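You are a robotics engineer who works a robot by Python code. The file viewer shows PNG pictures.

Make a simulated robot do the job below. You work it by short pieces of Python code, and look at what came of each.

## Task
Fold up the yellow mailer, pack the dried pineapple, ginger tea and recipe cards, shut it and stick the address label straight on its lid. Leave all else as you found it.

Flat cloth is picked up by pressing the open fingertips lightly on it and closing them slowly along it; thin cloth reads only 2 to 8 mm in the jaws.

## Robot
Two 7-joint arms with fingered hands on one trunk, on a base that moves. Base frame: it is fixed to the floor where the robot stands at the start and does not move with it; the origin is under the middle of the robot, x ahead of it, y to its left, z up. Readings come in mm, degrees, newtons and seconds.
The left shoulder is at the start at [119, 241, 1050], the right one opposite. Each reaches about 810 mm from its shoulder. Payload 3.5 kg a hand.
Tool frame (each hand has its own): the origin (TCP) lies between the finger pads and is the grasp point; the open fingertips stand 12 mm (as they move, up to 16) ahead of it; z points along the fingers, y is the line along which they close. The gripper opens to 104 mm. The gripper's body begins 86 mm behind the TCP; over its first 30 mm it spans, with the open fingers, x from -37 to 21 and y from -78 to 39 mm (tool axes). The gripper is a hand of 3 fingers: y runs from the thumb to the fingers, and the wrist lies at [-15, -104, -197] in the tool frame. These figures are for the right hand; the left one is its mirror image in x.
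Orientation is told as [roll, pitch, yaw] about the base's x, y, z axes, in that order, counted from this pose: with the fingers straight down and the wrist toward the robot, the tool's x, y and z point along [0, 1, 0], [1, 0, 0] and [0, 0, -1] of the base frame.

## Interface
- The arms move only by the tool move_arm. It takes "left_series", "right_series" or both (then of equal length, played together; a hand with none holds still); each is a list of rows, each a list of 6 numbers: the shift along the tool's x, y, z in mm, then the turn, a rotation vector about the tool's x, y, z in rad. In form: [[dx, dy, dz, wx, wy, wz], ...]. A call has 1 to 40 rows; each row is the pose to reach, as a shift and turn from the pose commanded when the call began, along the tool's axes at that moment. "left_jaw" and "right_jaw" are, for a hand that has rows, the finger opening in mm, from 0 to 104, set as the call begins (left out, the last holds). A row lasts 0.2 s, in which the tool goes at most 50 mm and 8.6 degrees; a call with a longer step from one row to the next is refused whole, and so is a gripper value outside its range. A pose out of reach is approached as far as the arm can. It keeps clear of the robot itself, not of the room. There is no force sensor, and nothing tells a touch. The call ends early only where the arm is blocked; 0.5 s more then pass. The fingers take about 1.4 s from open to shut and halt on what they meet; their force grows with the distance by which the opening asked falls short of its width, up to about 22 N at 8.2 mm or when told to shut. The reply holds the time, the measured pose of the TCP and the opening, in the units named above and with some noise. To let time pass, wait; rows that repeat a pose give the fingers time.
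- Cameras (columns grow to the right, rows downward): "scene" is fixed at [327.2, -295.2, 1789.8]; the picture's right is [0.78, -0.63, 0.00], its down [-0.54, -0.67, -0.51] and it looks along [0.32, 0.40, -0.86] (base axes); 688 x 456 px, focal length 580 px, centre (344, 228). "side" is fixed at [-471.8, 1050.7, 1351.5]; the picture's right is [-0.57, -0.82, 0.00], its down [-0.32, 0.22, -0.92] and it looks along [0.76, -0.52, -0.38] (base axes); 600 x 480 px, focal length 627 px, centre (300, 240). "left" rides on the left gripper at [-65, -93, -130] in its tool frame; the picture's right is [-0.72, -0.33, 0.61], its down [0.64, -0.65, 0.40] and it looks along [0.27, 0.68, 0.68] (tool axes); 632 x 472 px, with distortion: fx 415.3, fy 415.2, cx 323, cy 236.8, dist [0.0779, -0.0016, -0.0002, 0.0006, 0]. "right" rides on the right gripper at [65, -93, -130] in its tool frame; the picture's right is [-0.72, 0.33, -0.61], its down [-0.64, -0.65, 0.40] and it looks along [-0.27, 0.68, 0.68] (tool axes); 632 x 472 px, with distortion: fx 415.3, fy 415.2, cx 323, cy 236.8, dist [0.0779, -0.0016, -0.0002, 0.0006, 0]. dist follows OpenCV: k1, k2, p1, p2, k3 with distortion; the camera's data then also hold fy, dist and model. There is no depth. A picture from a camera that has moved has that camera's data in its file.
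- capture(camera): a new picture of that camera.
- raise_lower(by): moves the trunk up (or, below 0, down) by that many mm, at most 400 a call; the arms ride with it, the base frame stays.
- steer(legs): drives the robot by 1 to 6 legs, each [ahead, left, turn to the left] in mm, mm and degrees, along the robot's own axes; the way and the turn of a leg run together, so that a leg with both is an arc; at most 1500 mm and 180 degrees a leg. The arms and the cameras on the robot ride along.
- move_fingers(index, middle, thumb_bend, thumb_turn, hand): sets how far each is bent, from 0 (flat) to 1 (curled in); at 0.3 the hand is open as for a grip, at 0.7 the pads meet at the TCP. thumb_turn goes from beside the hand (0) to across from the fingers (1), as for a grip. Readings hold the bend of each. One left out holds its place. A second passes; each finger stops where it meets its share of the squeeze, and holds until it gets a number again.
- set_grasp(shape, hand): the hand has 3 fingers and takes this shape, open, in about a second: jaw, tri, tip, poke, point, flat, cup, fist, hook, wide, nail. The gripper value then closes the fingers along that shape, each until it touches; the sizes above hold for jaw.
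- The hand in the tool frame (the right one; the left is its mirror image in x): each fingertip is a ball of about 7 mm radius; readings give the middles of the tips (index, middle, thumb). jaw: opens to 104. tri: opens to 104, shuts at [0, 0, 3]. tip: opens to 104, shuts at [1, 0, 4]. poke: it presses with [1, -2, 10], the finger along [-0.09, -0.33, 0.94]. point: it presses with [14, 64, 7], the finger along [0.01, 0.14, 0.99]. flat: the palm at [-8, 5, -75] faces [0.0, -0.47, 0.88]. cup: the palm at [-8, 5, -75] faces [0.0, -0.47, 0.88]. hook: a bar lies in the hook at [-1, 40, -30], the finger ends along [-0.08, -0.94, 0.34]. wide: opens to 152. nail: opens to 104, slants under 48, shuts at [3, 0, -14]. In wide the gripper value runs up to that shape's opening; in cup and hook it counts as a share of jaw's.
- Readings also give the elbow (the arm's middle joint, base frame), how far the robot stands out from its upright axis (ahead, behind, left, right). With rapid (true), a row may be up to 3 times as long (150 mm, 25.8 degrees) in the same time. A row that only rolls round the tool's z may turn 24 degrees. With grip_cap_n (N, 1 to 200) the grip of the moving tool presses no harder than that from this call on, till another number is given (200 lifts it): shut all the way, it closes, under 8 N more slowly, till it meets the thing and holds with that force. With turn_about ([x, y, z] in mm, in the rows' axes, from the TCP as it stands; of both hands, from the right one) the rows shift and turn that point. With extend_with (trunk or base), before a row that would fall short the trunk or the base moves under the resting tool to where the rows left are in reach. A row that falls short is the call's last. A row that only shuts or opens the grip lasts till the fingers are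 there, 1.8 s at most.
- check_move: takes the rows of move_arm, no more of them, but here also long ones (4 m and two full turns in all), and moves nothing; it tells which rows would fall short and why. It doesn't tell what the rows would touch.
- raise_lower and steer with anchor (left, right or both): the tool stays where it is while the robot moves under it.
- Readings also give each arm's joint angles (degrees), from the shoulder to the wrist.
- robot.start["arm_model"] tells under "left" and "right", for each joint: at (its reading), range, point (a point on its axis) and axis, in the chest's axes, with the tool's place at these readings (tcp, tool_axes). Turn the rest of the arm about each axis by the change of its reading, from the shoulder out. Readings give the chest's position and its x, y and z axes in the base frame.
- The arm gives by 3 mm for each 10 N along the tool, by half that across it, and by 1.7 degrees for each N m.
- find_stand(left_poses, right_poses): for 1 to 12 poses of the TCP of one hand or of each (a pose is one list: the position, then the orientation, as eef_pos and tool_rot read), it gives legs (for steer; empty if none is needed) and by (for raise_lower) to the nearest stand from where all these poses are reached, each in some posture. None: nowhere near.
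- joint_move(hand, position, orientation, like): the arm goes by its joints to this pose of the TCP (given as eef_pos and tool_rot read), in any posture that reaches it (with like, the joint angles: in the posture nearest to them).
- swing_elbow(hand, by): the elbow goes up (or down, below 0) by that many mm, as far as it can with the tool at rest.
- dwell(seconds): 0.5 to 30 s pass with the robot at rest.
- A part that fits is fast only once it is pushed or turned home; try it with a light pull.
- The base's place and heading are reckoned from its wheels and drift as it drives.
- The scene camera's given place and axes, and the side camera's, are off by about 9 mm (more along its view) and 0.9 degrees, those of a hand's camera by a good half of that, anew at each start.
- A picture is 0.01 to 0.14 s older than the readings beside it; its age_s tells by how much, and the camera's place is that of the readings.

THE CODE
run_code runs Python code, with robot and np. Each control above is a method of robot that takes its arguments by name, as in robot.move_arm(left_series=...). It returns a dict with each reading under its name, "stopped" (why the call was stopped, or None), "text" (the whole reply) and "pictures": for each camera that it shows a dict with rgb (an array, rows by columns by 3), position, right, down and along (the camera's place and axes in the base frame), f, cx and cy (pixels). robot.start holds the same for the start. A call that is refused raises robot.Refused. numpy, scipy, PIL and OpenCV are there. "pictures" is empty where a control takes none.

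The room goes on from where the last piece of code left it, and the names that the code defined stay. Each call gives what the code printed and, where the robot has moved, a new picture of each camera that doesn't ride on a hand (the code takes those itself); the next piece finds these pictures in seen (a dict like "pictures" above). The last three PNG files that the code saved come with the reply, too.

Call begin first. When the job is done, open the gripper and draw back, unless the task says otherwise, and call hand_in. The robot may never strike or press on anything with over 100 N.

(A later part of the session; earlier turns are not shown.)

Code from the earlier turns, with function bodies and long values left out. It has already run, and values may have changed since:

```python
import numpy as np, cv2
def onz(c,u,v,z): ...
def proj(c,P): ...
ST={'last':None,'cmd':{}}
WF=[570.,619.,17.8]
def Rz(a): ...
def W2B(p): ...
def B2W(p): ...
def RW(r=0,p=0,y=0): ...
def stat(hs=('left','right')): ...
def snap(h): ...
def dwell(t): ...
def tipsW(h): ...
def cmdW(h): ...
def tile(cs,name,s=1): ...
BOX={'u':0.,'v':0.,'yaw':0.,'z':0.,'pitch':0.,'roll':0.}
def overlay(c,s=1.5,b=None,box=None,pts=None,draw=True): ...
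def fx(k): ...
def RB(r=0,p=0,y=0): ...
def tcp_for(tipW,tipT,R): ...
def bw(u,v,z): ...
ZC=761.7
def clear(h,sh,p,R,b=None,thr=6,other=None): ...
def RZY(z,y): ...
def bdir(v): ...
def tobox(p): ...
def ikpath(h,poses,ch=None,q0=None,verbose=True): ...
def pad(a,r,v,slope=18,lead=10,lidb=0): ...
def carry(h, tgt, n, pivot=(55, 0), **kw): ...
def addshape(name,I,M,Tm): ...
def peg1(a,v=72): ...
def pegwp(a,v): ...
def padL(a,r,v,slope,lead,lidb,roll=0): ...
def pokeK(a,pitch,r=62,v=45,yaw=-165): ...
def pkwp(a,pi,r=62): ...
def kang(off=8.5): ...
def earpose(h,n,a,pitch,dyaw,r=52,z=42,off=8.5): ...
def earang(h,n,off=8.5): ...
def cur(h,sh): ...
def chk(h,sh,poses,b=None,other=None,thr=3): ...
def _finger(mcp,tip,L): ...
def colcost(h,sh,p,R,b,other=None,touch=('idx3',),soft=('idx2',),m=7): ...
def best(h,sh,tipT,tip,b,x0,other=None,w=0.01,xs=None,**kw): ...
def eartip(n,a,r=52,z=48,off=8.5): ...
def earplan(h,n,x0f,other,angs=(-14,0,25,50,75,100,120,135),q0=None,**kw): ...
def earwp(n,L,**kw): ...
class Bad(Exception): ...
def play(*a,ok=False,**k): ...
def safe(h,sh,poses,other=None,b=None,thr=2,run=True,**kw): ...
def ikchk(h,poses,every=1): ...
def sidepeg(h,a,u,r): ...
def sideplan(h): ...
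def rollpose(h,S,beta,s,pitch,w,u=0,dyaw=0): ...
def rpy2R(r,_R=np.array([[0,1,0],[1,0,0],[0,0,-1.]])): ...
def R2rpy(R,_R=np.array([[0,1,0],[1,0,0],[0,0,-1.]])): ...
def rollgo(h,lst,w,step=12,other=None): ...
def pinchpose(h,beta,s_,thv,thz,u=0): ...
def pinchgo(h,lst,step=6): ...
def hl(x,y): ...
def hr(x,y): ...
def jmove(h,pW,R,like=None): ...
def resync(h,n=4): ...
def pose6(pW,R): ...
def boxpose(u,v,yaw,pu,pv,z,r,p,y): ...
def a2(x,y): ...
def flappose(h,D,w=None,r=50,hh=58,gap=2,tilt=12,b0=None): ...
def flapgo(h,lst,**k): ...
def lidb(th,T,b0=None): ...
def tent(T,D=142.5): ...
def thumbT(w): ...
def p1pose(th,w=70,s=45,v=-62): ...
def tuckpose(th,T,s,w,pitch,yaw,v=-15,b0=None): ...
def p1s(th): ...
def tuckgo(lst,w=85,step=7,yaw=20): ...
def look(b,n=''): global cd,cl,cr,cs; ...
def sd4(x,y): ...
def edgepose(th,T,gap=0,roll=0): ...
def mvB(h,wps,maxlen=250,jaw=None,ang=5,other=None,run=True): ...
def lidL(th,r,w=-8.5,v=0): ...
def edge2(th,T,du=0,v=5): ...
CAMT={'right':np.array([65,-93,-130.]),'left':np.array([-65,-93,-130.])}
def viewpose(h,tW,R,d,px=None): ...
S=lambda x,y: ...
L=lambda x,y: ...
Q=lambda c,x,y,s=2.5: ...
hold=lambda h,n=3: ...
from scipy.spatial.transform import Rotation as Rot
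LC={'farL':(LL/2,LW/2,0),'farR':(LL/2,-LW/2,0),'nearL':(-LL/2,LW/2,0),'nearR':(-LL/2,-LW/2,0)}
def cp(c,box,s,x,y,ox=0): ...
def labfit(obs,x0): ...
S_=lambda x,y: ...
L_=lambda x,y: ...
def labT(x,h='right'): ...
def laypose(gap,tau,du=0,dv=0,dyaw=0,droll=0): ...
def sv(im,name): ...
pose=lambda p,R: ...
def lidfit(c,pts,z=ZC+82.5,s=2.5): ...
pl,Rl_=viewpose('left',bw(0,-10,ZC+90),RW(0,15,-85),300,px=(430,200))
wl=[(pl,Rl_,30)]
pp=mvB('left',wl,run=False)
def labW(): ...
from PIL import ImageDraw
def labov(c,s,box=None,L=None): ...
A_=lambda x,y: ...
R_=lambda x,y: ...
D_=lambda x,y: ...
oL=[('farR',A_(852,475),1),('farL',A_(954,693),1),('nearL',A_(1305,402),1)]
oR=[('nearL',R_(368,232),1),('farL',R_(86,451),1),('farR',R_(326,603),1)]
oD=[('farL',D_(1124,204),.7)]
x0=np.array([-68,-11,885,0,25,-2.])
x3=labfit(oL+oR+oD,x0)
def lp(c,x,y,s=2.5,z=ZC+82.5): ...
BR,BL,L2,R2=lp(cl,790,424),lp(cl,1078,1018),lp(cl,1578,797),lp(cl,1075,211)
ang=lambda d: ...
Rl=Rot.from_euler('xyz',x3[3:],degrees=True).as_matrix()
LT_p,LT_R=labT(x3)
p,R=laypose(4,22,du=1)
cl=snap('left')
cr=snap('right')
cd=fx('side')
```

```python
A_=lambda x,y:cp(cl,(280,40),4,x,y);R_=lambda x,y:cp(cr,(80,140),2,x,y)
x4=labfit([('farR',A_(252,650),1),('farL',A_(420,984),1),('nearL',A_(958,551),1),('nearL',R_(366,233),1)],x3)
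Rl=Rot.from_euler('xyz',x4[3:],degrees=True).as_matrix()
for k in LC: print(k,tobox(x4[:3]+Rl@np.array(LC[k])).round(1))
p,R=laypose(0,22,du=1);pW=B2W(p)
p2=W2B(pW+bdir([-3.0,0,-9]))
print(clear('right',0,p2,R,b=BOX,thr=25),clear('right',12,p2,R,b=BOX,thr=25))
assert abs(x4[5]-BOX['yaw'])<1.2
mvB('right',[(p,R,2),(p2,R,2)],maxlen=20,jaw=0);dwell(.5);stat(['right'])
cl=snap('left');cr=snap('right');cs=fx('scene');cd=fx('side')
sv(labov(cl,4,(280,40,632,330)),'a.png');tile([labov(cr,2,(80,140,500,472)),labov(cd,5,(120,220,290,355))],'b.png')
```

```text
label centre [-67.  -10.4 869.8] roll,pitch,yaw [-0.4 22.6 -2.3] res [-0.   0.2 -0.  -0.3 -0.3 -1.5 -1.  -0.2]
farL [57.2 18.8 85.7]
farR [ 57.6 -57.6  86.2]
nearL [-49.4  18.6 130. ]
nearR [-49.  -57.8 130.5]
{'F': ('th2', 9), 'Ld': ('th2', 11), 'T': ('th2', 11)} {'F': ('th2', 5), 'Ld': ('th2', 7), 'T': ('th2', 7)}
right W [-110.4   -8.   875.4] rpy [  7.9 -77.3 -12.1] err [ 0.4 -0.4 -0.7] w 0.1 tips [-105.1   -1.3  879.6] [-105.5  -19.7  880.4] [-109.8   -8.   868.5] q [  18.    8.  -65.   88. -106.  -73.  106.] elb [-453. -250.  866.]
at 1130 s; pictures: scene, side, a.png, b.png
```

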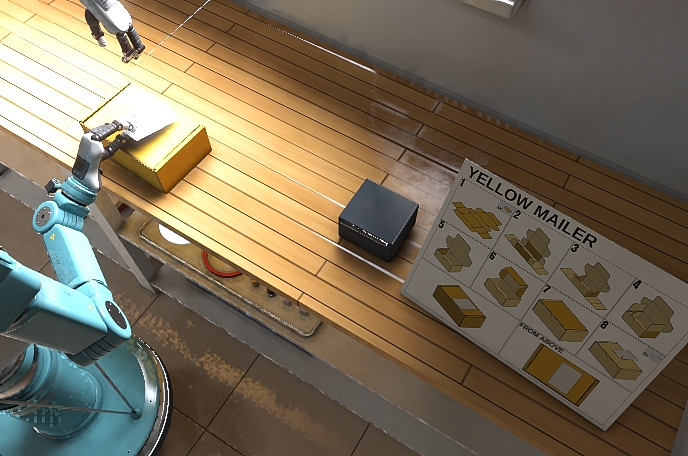

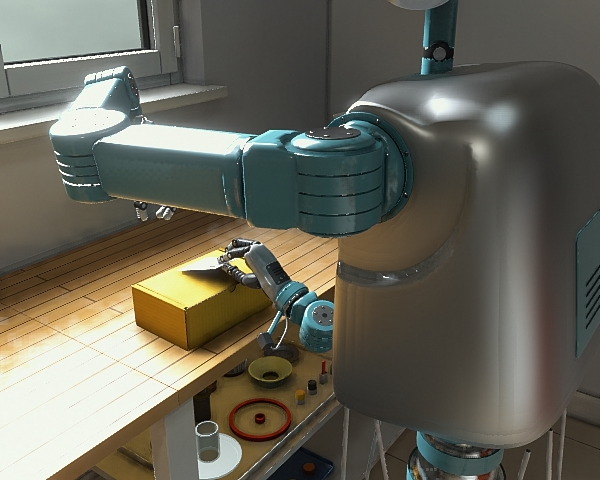

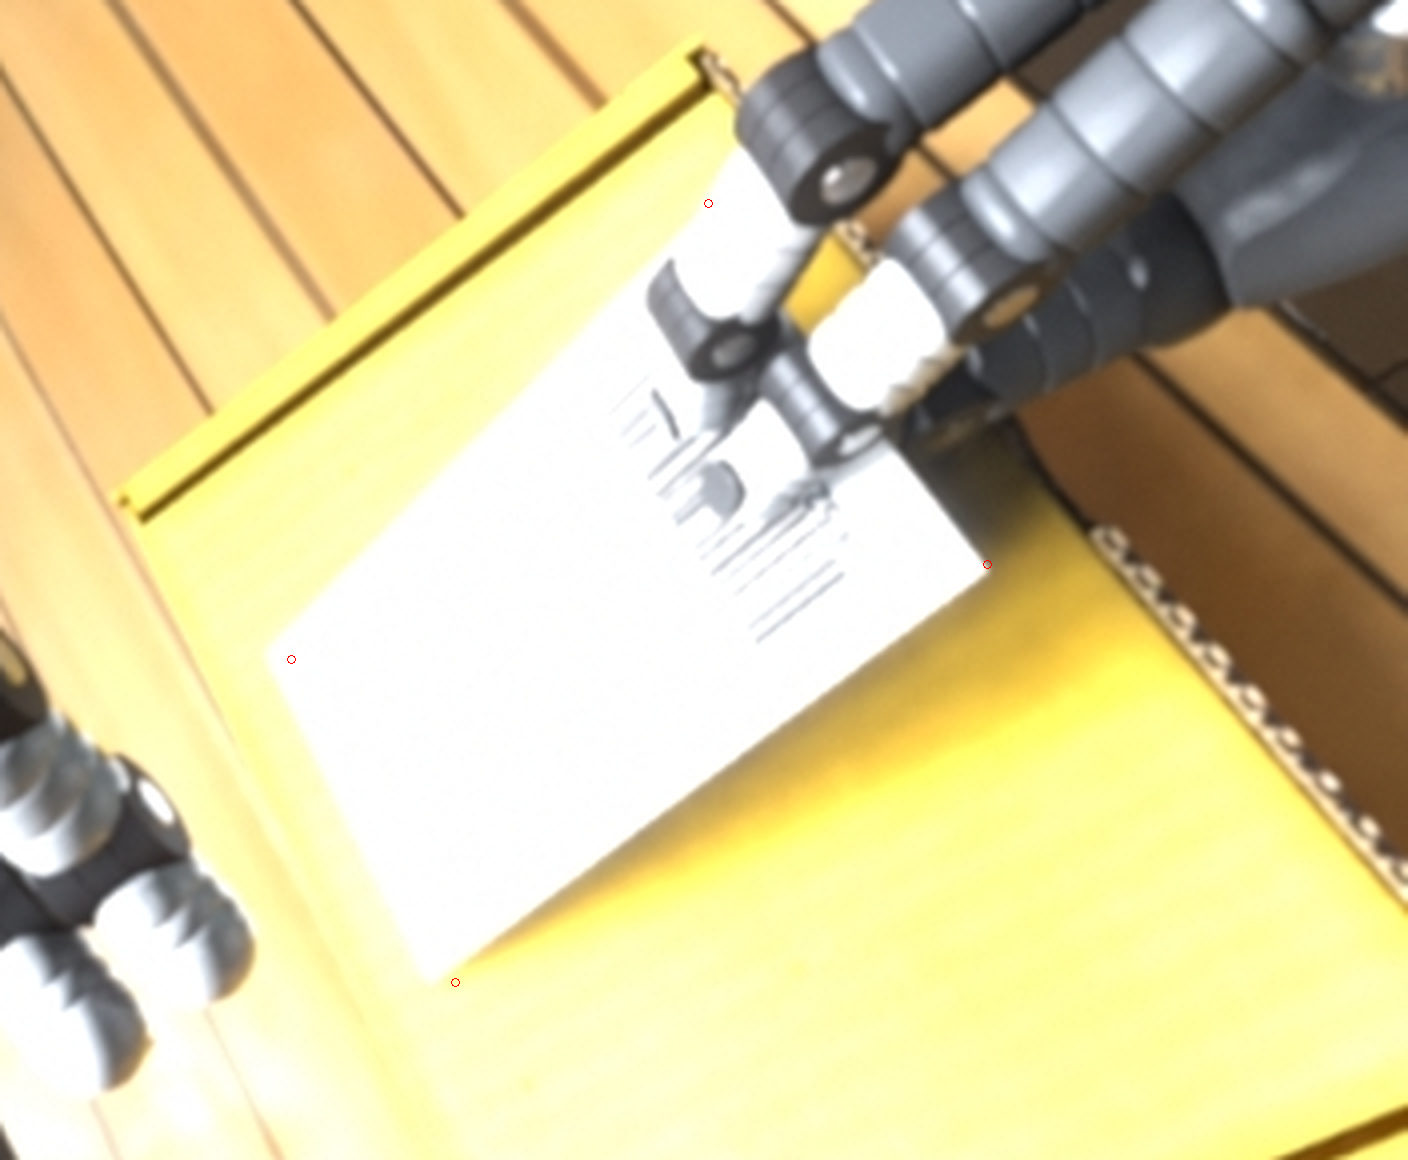

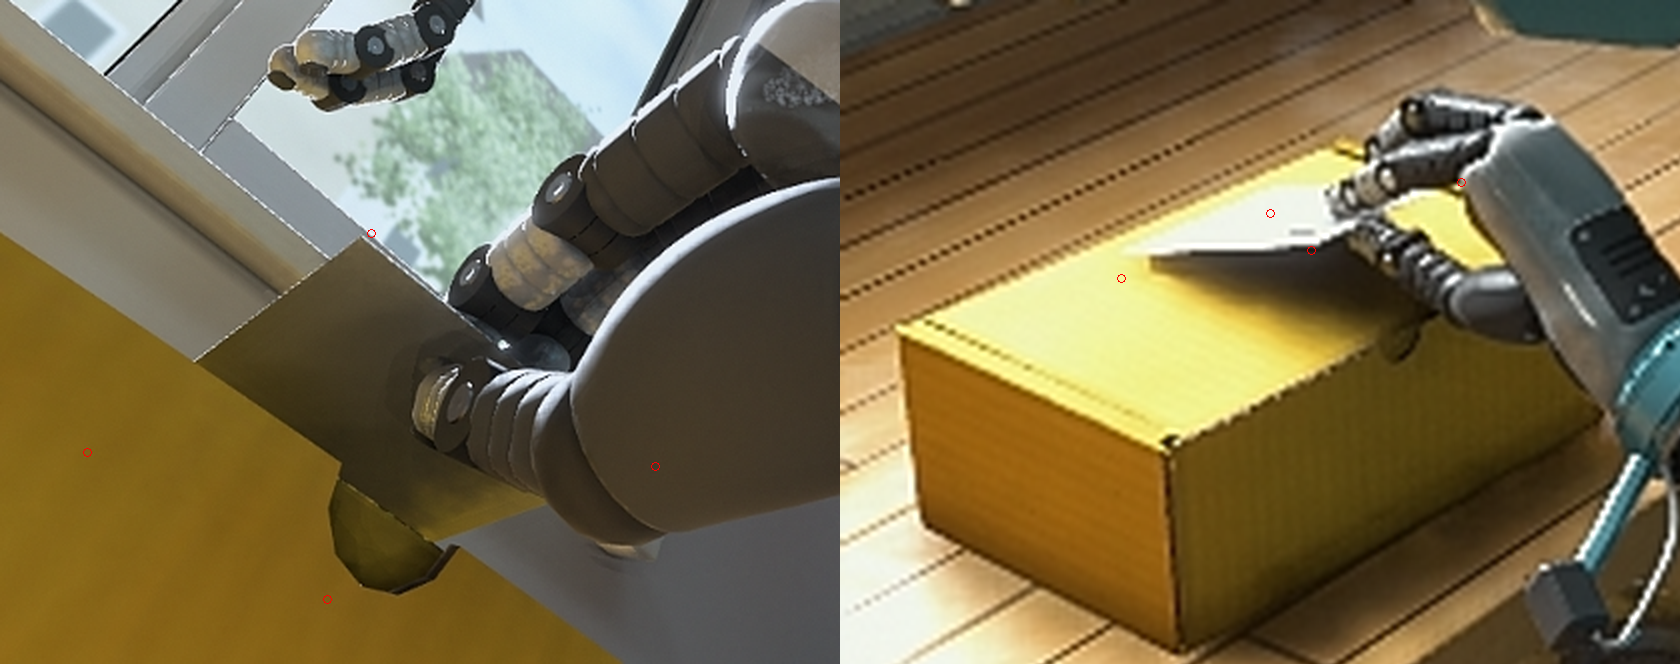

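```python
fr=np.array(onz(cl,*A_(264,651)[1:],ZC+82.6));fl=np.array(onz(cl,*A_(432,982)[1:],ZC+82.6))
print(tobox(fr),tobox(fl),ang(fl-fr)-90)
FE=tobox((fr+fl)/2)
RP=RB(0,-2.3,-83)
IT=np.array([-6,24,4.]);TT=np.array([0,-25,2.]);MT=np.array([11,24,4.])
# lean the hand 4 deg towards the robot so the middle finger rides higher
RP=Rot.from_rotvec(np.radians(-4)*(Rz(WF[2]+BOX['yaw'])@np.array([0,1.,0]))).as_matrix()@RP
def pressL(u,v,z): return tcp_for(bw(u,v,ZC+z),(IT+TT)/2,RP)
pt=pressL(FE[0]-2.7,FE[1],92.5)
print([tobox(B2W(pt+RP@t)).round(1) for t in (IT,MT,TT)])
wl=[(pressL(FE[0]-2.7,FE[1]+20,150),RP,25),(pressL(FE[0]-2.7,FE[1],99),RP,15)]
pp=mvB('left',wl,run=False);chk('left',40,pp,b=BOX,other=cur('right',0),thr=6)
mvB('left',wl,jaw=40);dwell(.7)
print([tobox(x).round(1) for x in tipsW('left')])
cl=snap('left');cd=fx('side');sv(overlay(cl,2.5,BOX,draw=False),'a.png');sv(overlay(cd,8,BOX,box=(140,225,280,310),draw=False),'b.png')
```

```text
[ 56.4 -58.1  82.6] [56.  18.8 82.6] -2.0999999999999943
[array([ 53.5, -44.3,  92.5]), array([ 70.3, -42.3,  93.7]), array([53.5,  5.1, 92.5])]
[array([ 54.2, -45.5,  97.6]), array([ 70.2, -44.5,  98.8]), array([53. ,  9.4, 96.9])]
at 1133 s; pictures: scene, side, a.png, b.png
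```

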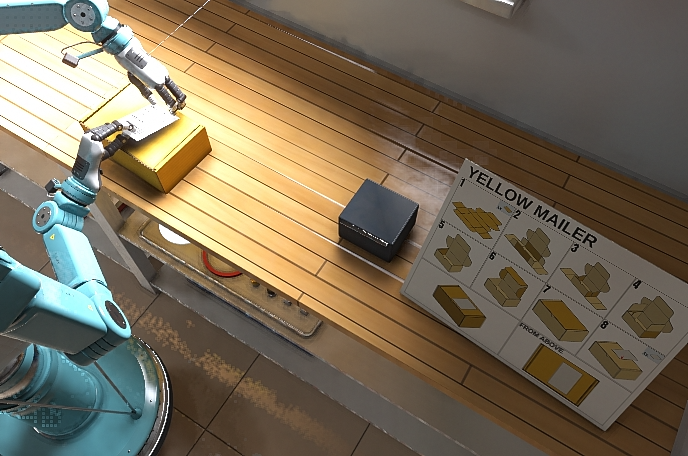

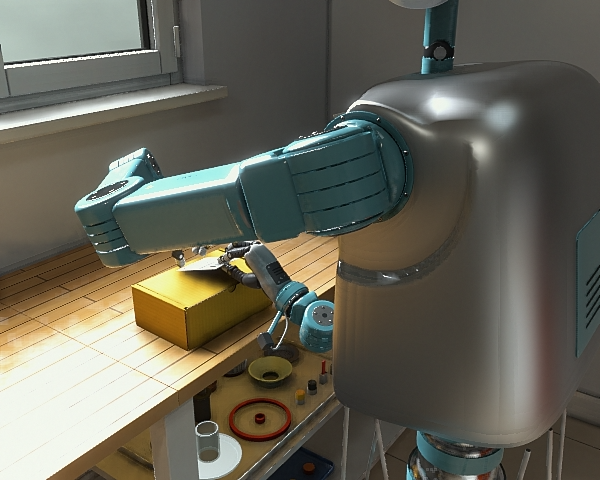

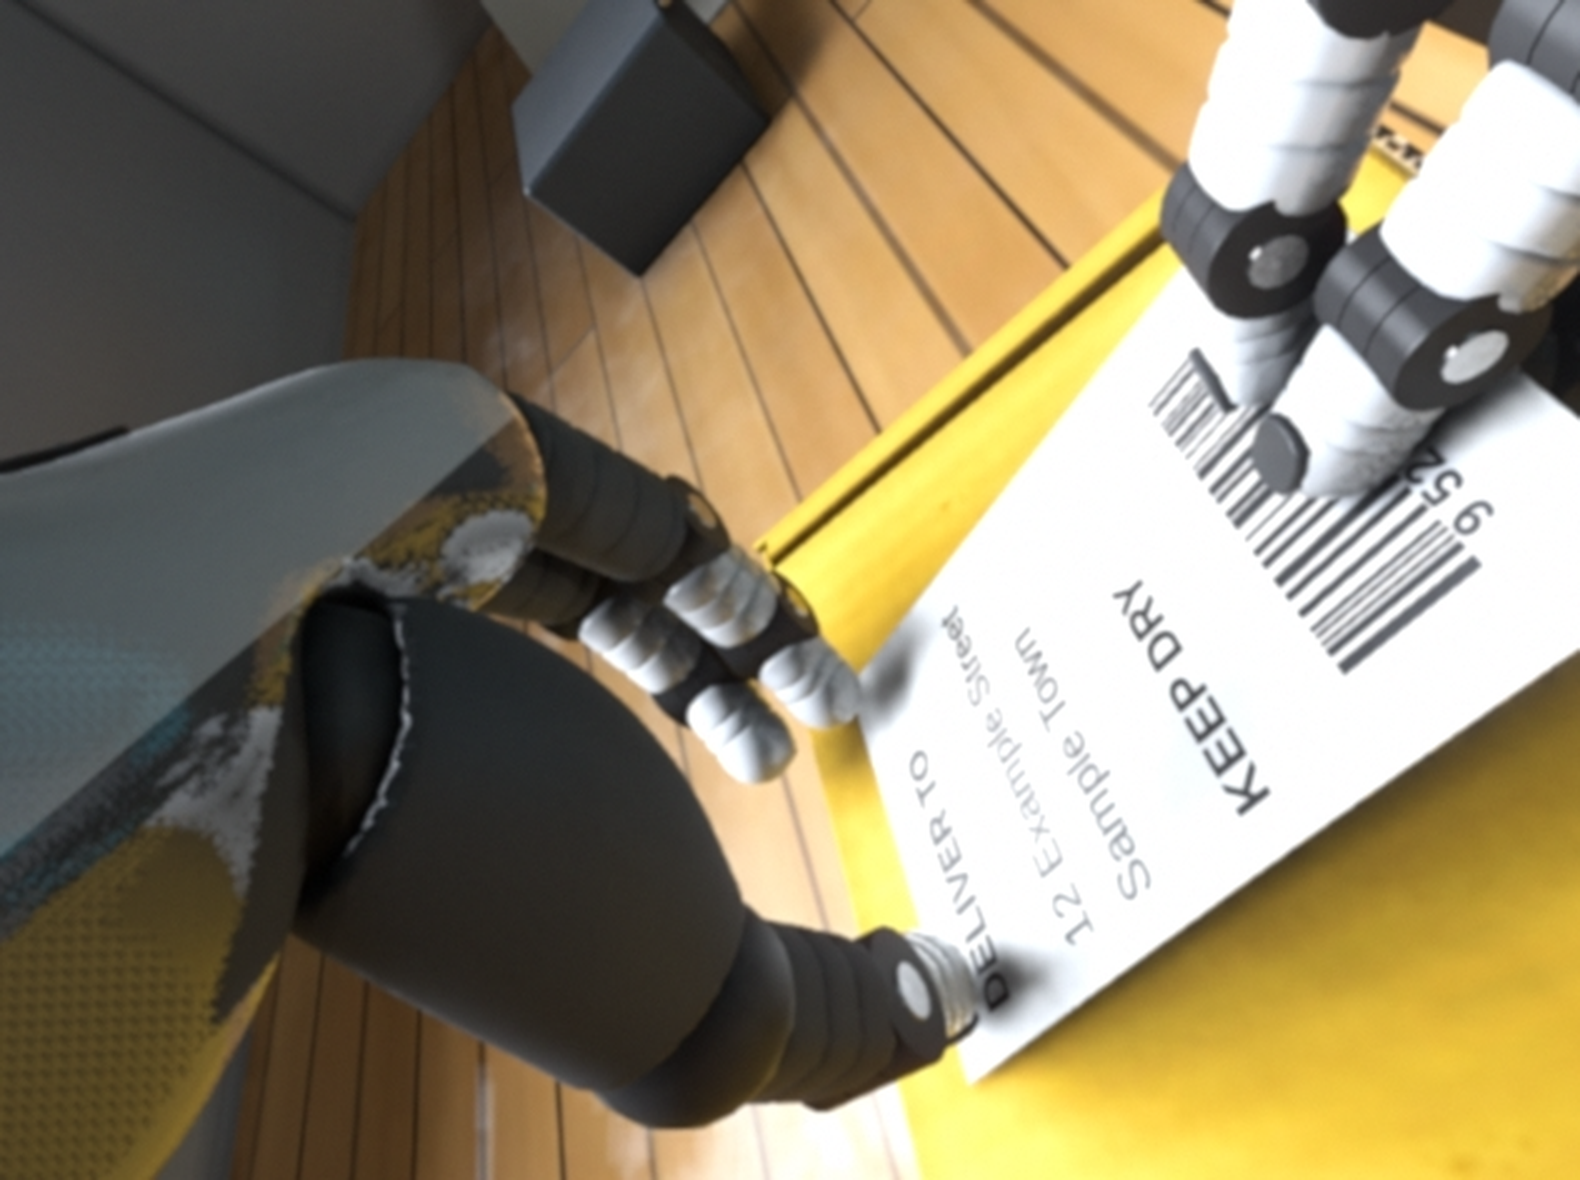

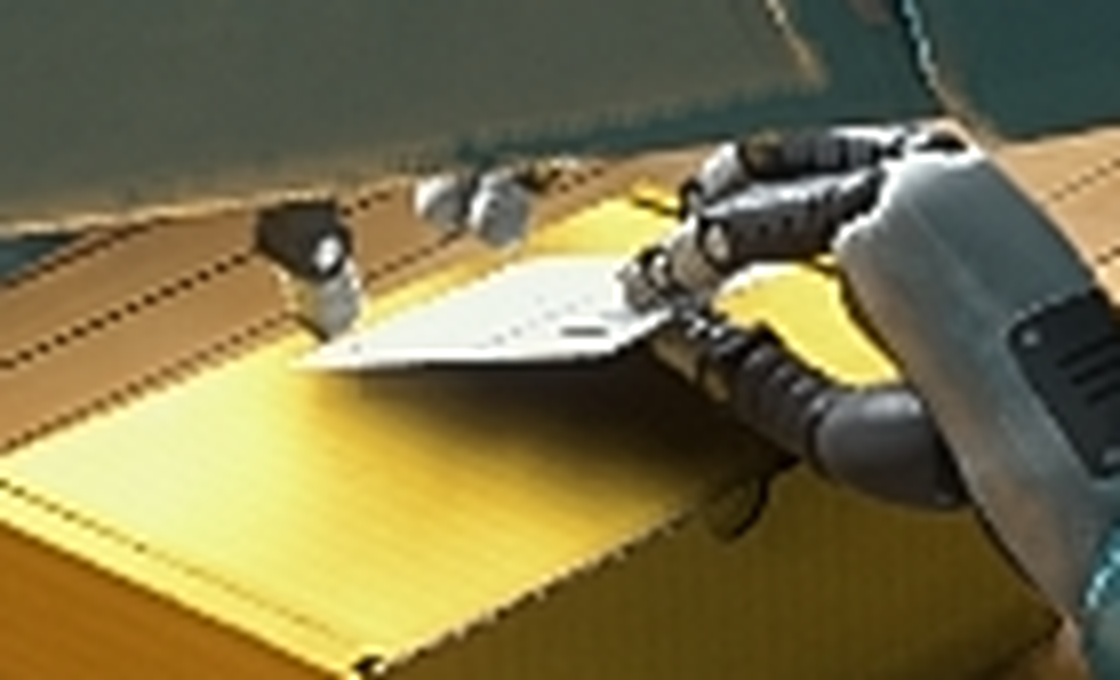

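```python
mvB('left',[(pressL(FE[0]-3.7,FE[1]-1.5,92.8),RP,1.5)],maxlen=10,jaw=40);dwell(.5)
print([tobox(x).round(1) for x in tipsW('left')])
play(right=hold('right',4),rj=9);dwell(.5)
print([tobox(x).round(1) for x in tipsW('left')],[tobox(x).round(1) for x in tipsW('right')])
cl=snap('left');cd=fx('side');sv(overlay(cl,2.5,BOX,draw=False),'a.png');sv(overlay(cd,8,BOX,box=(140,225,280,310),draw=False),'b.png')
```

```text
[array([ 55. , -47.3,  95.1]), array([ 71. , -46.4,  96.3]), array([55.8,  6.7, 94.5])]
[array([ 55.5, -47. ,  94.6]), array([ 71.6, -46. ,  95.8]), array([54.7,  7.9, 93.9])] [array([-33.2, -13.8, 123.1]), array([-34.7, -30. , 122.3]), array([-39.7, -18.5, 101.2])]
at 1137 s; pictures: scene, side, a.png, b.png
```

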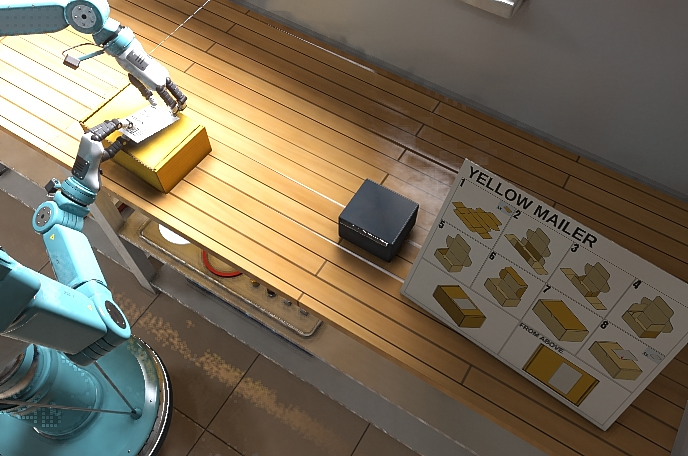

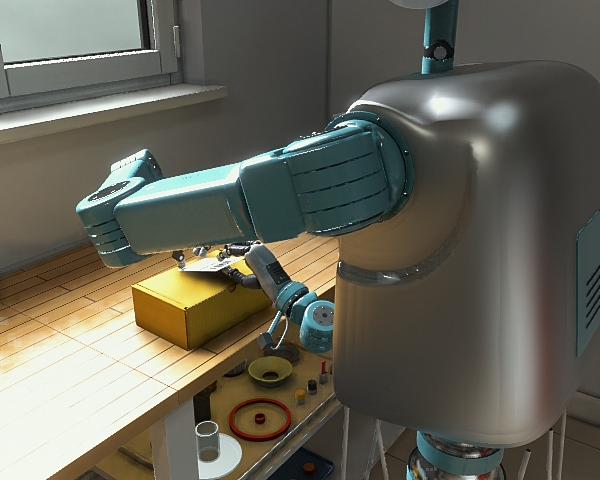

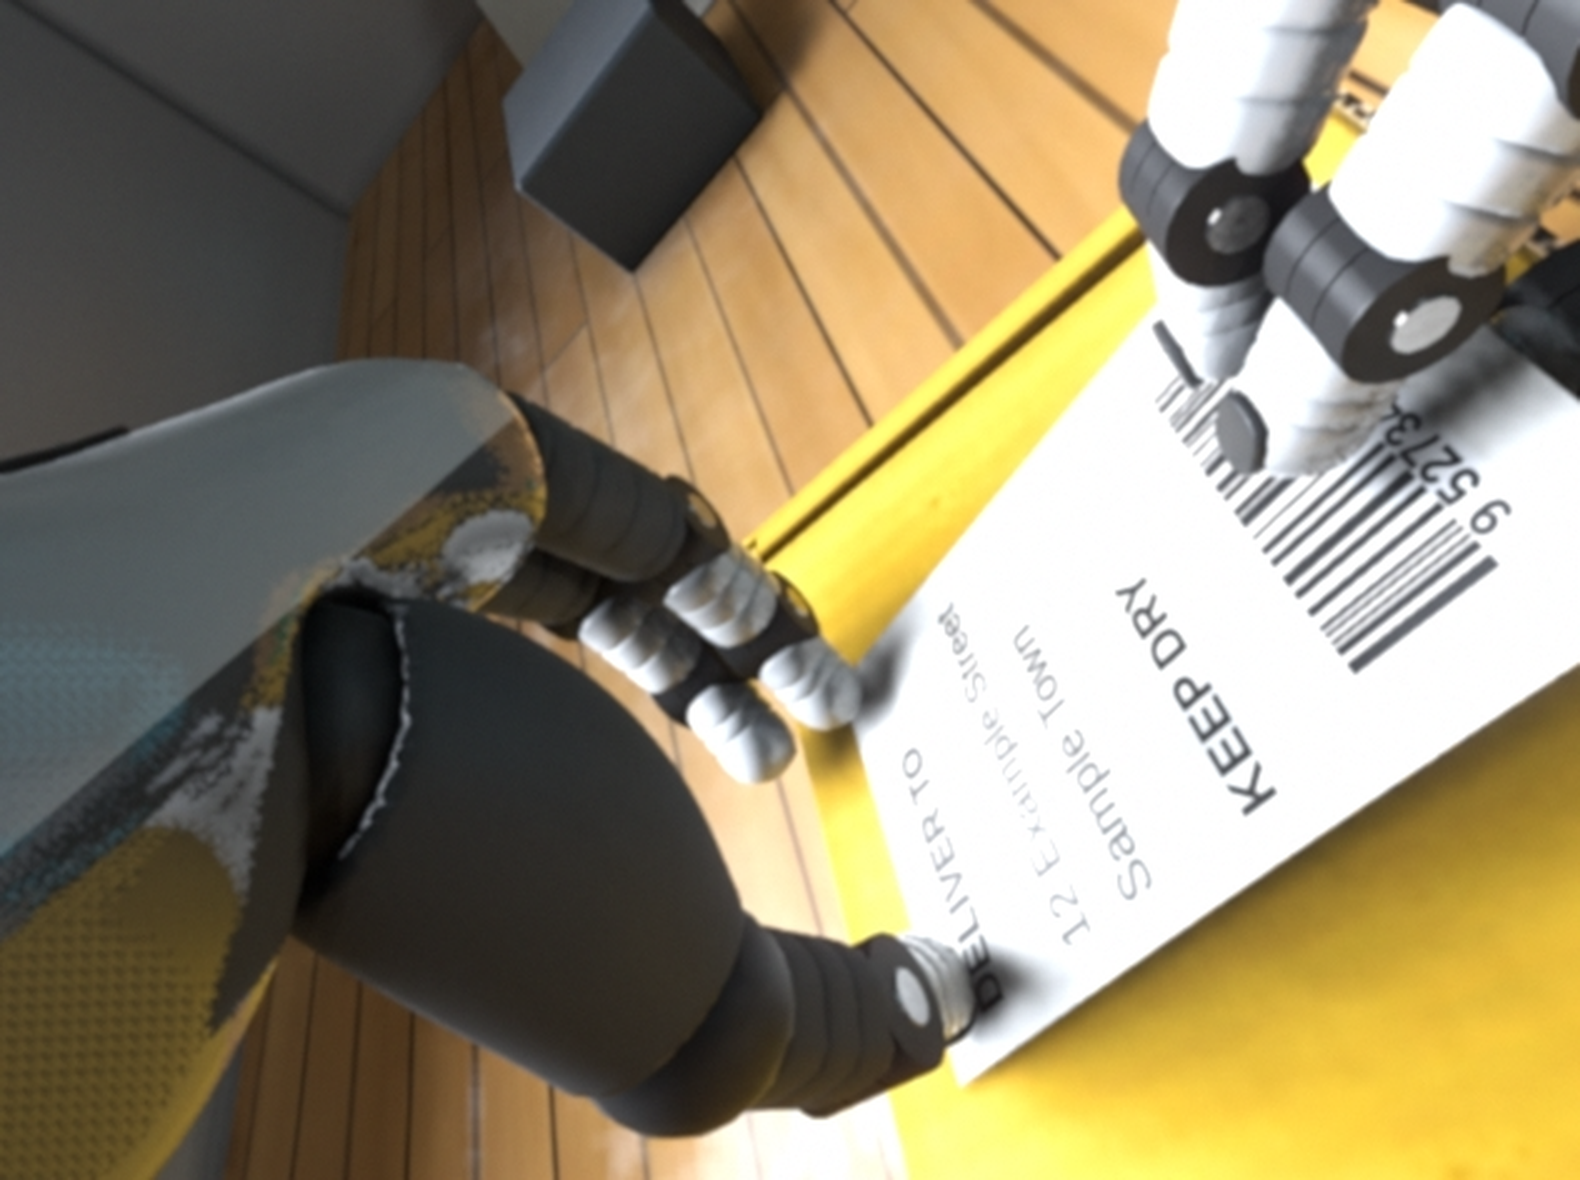

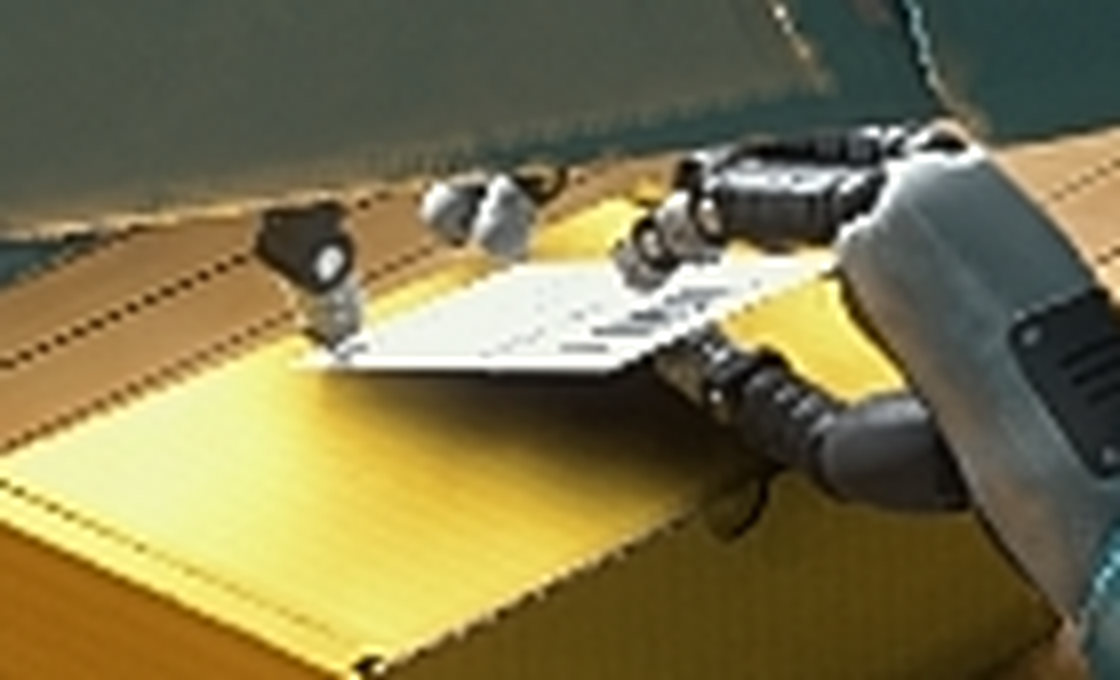

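```python
mvB('left',[(pressL(FE[0]-4.2,FE[1]-1.5,91.8),RP,1)],maxlen=5,jaw=40)
Rr2=ST['cmd']['right'][1];pr0=cmdW('right')
mvB('right',[(W2B(pr0+bdir([-12,0,0])),Rr2,2)],maxlen=15,jaw=9);dwell(.5)
print([tobox(x).round(1) for x in tipsW('left')],[tobox(x).round(1) for x in tipsW('right')])
cl=snap('left');cd=fx('side');sv(overlay(cl,2.5,BOX,draw=False),'a.png');sv(overlay(cd,8,BOX,box=(140,225,280,310),draw=False),'b.png')
```

```text
[array([ 53.5, -46.5,  93.5]), array([ 69.6, -45.6,  94.8]), array([52.4,  7.6, 93.1])] [array([-47.3, -12.9, 123.5]), array([-48.7, -29.2, 122.7]), array([-54.9, -17.6, 102.4])]
at 1140 s; pictures: scene, side, a.png, b.png
```

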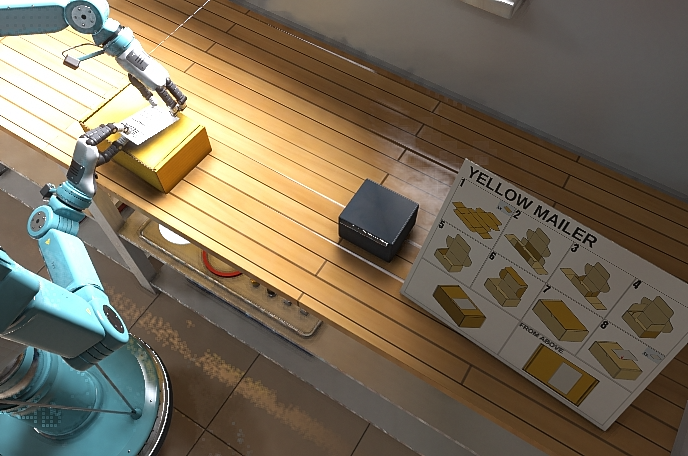

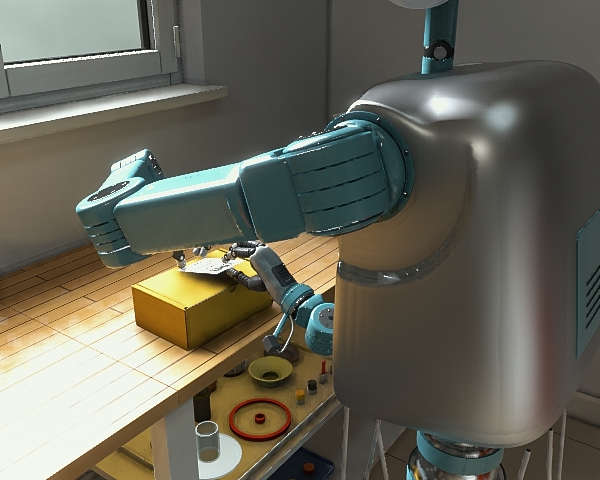

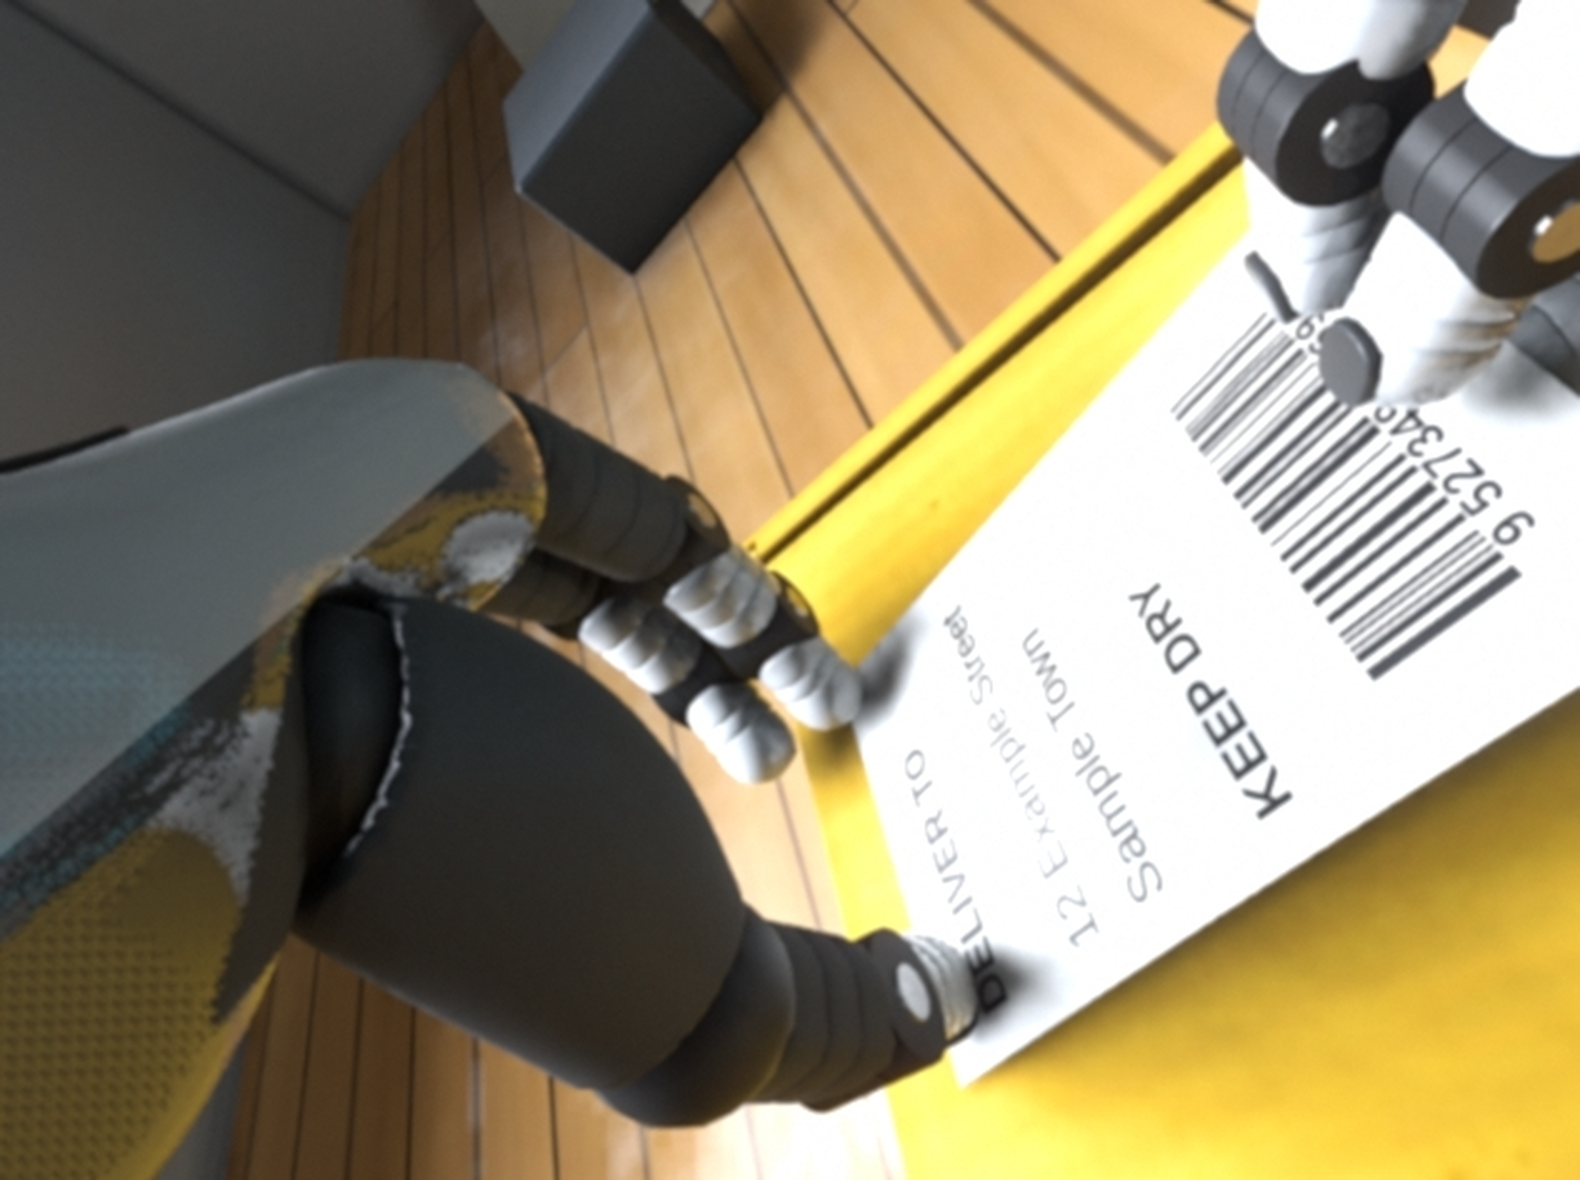

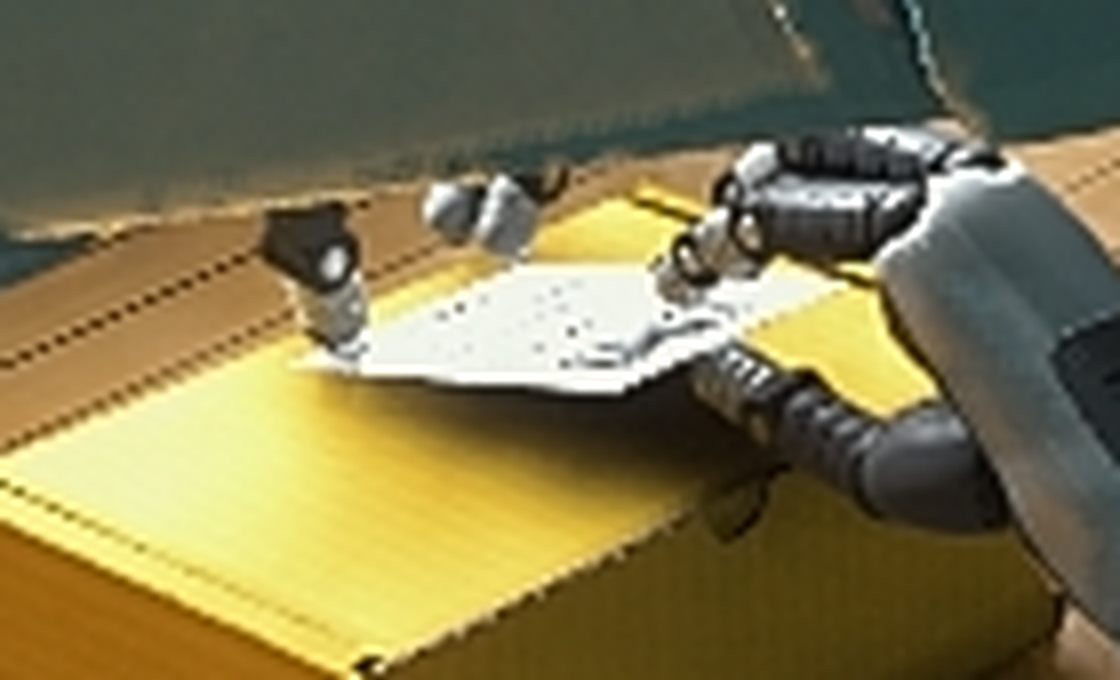

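```python
mvB('left',[(pressL(FE[0]-4.2,FE[1]-1.5,90.8),RP,1)],maxlen=5,jaw=40)
wr=[(W2B(pr0+bdir([-15,0,-5])),Rr2,1.5),(W2B(pr0+bdir([-26,0,-7])),Rr2,1.5),(W2B(pr0+bdir([-50,0,-4])),Rr2,6)]
ps=mvB('right',wr,maxlen=50,run=False);chk('right',9,ps,b=BOX,thr=3)
mvB('right',wr,maxlen=50,jaw=9);dwell(.5)
print([tobox(x).round(1) for x in tipsW('left')],[tobox(x).round(1) for x in tipsW('right')])
cl=snap('left');cd=fx('side');sv(overlay(cl,2.5,BOX,draw=False),'a.png');sv(overlay(cd,8,BOX,box=(140,225,280,310),draw=False),'b.png')
```

```text
[array([ 53. , -47.9,  91.7]), array([ 69.1, -47. ,  92.9]), array([51.8,  6.2, 91.2])] [array([-82.7, -14.4, 120.3]), array([-84.3, -31.2, 118.1]), array([-89.6, -19.5,  95.8])]
at 1145 s; pictures: scene, side, a.png, b.png
```

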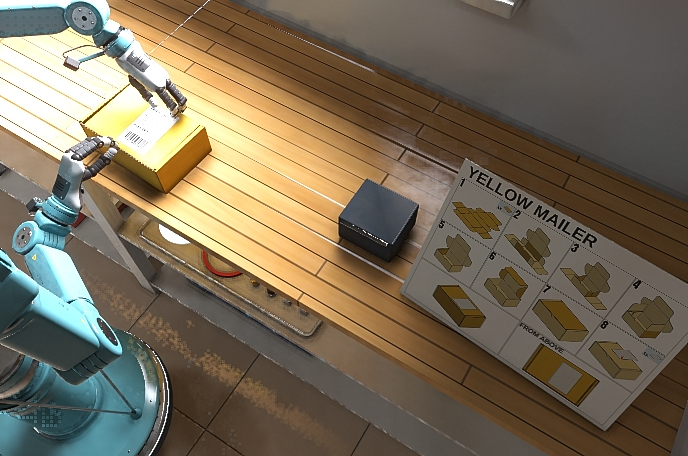

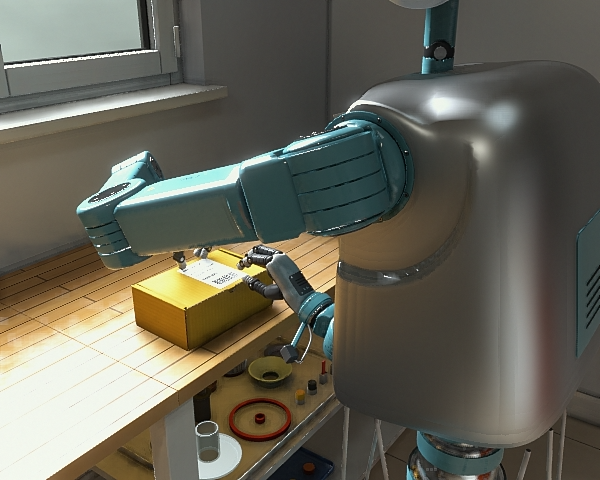

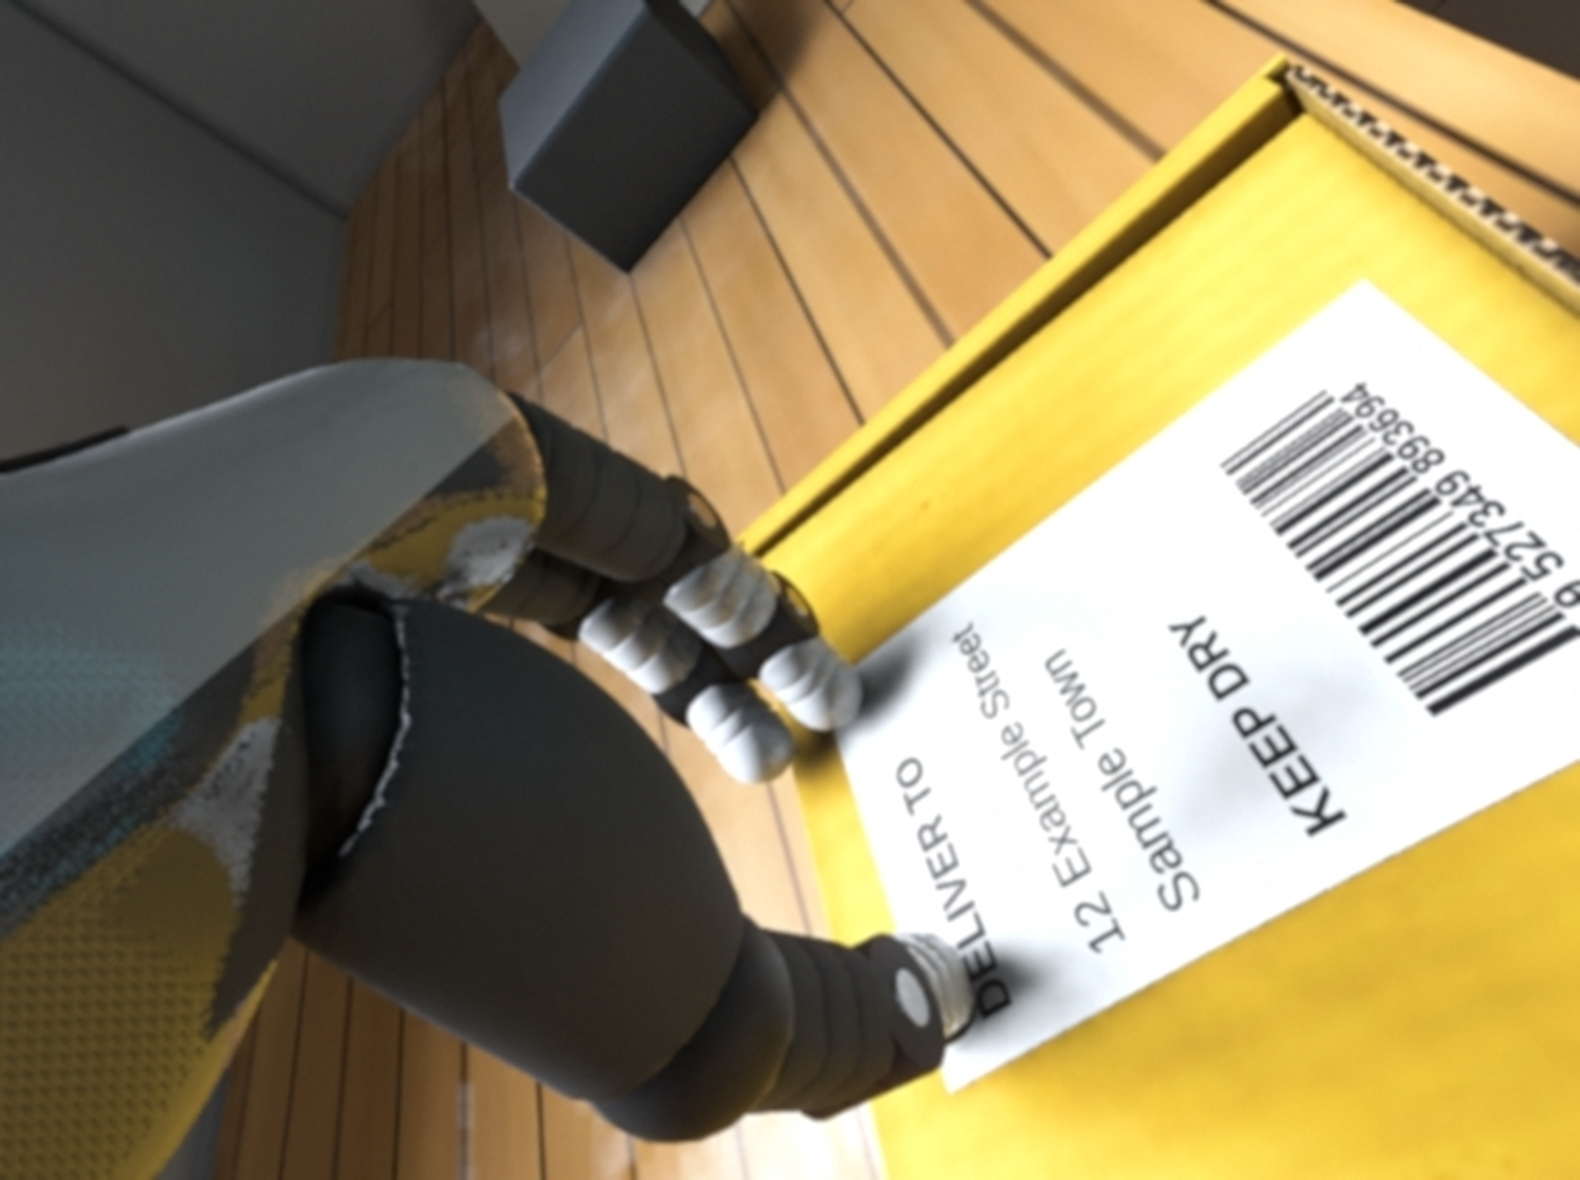

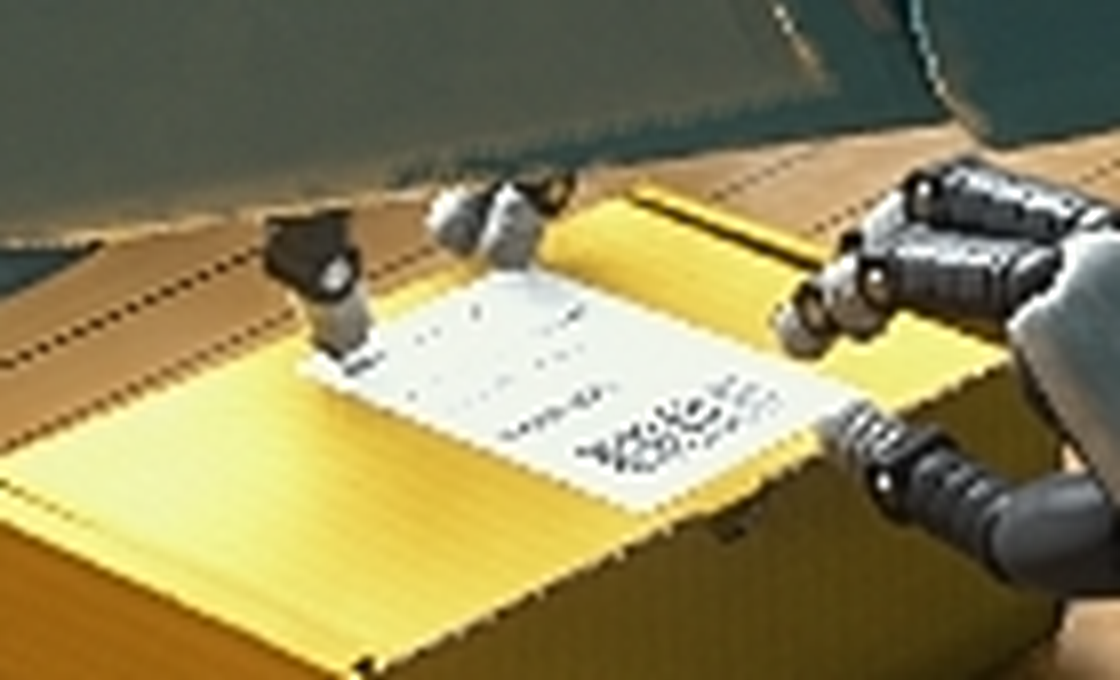

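```python
pl0=cmdW('left')
pl,Rl_=viewpose('left',bw(0,-5,ZC+82),RW(0,20,-82),330,px=(420,190))
mvB('left',[(W2B(pl0+[0,0,8]),RP,3),(W2B(pl0+[0,10,50]),RP,15),(pl,Rl_,30)],jaw=40)
pr1=cmdW('right')
wr=[(W2B(pr1+[-5,0,30]),Rr2,12),(W2B([-165,-120,960]),RW(0,-62,0),25)]
ps=mvB('right',wr,run=False);chk('right',9,ps,b=BOX,other=cur('left',40),thr=6)
mvB('right',wr,jaw=9);dwell(.6)
cl=snap('left');cd=fx('side');cs=fx('scene');sv(overlay(cl,2.5,BOX,draw=False),'a.png');sv(overlay(cd,8,BOX,box=(125,235,285,355),draw=False),'b.png')
```

```text
at 1150 s; pictures: scene, side, a.png, b.png
```

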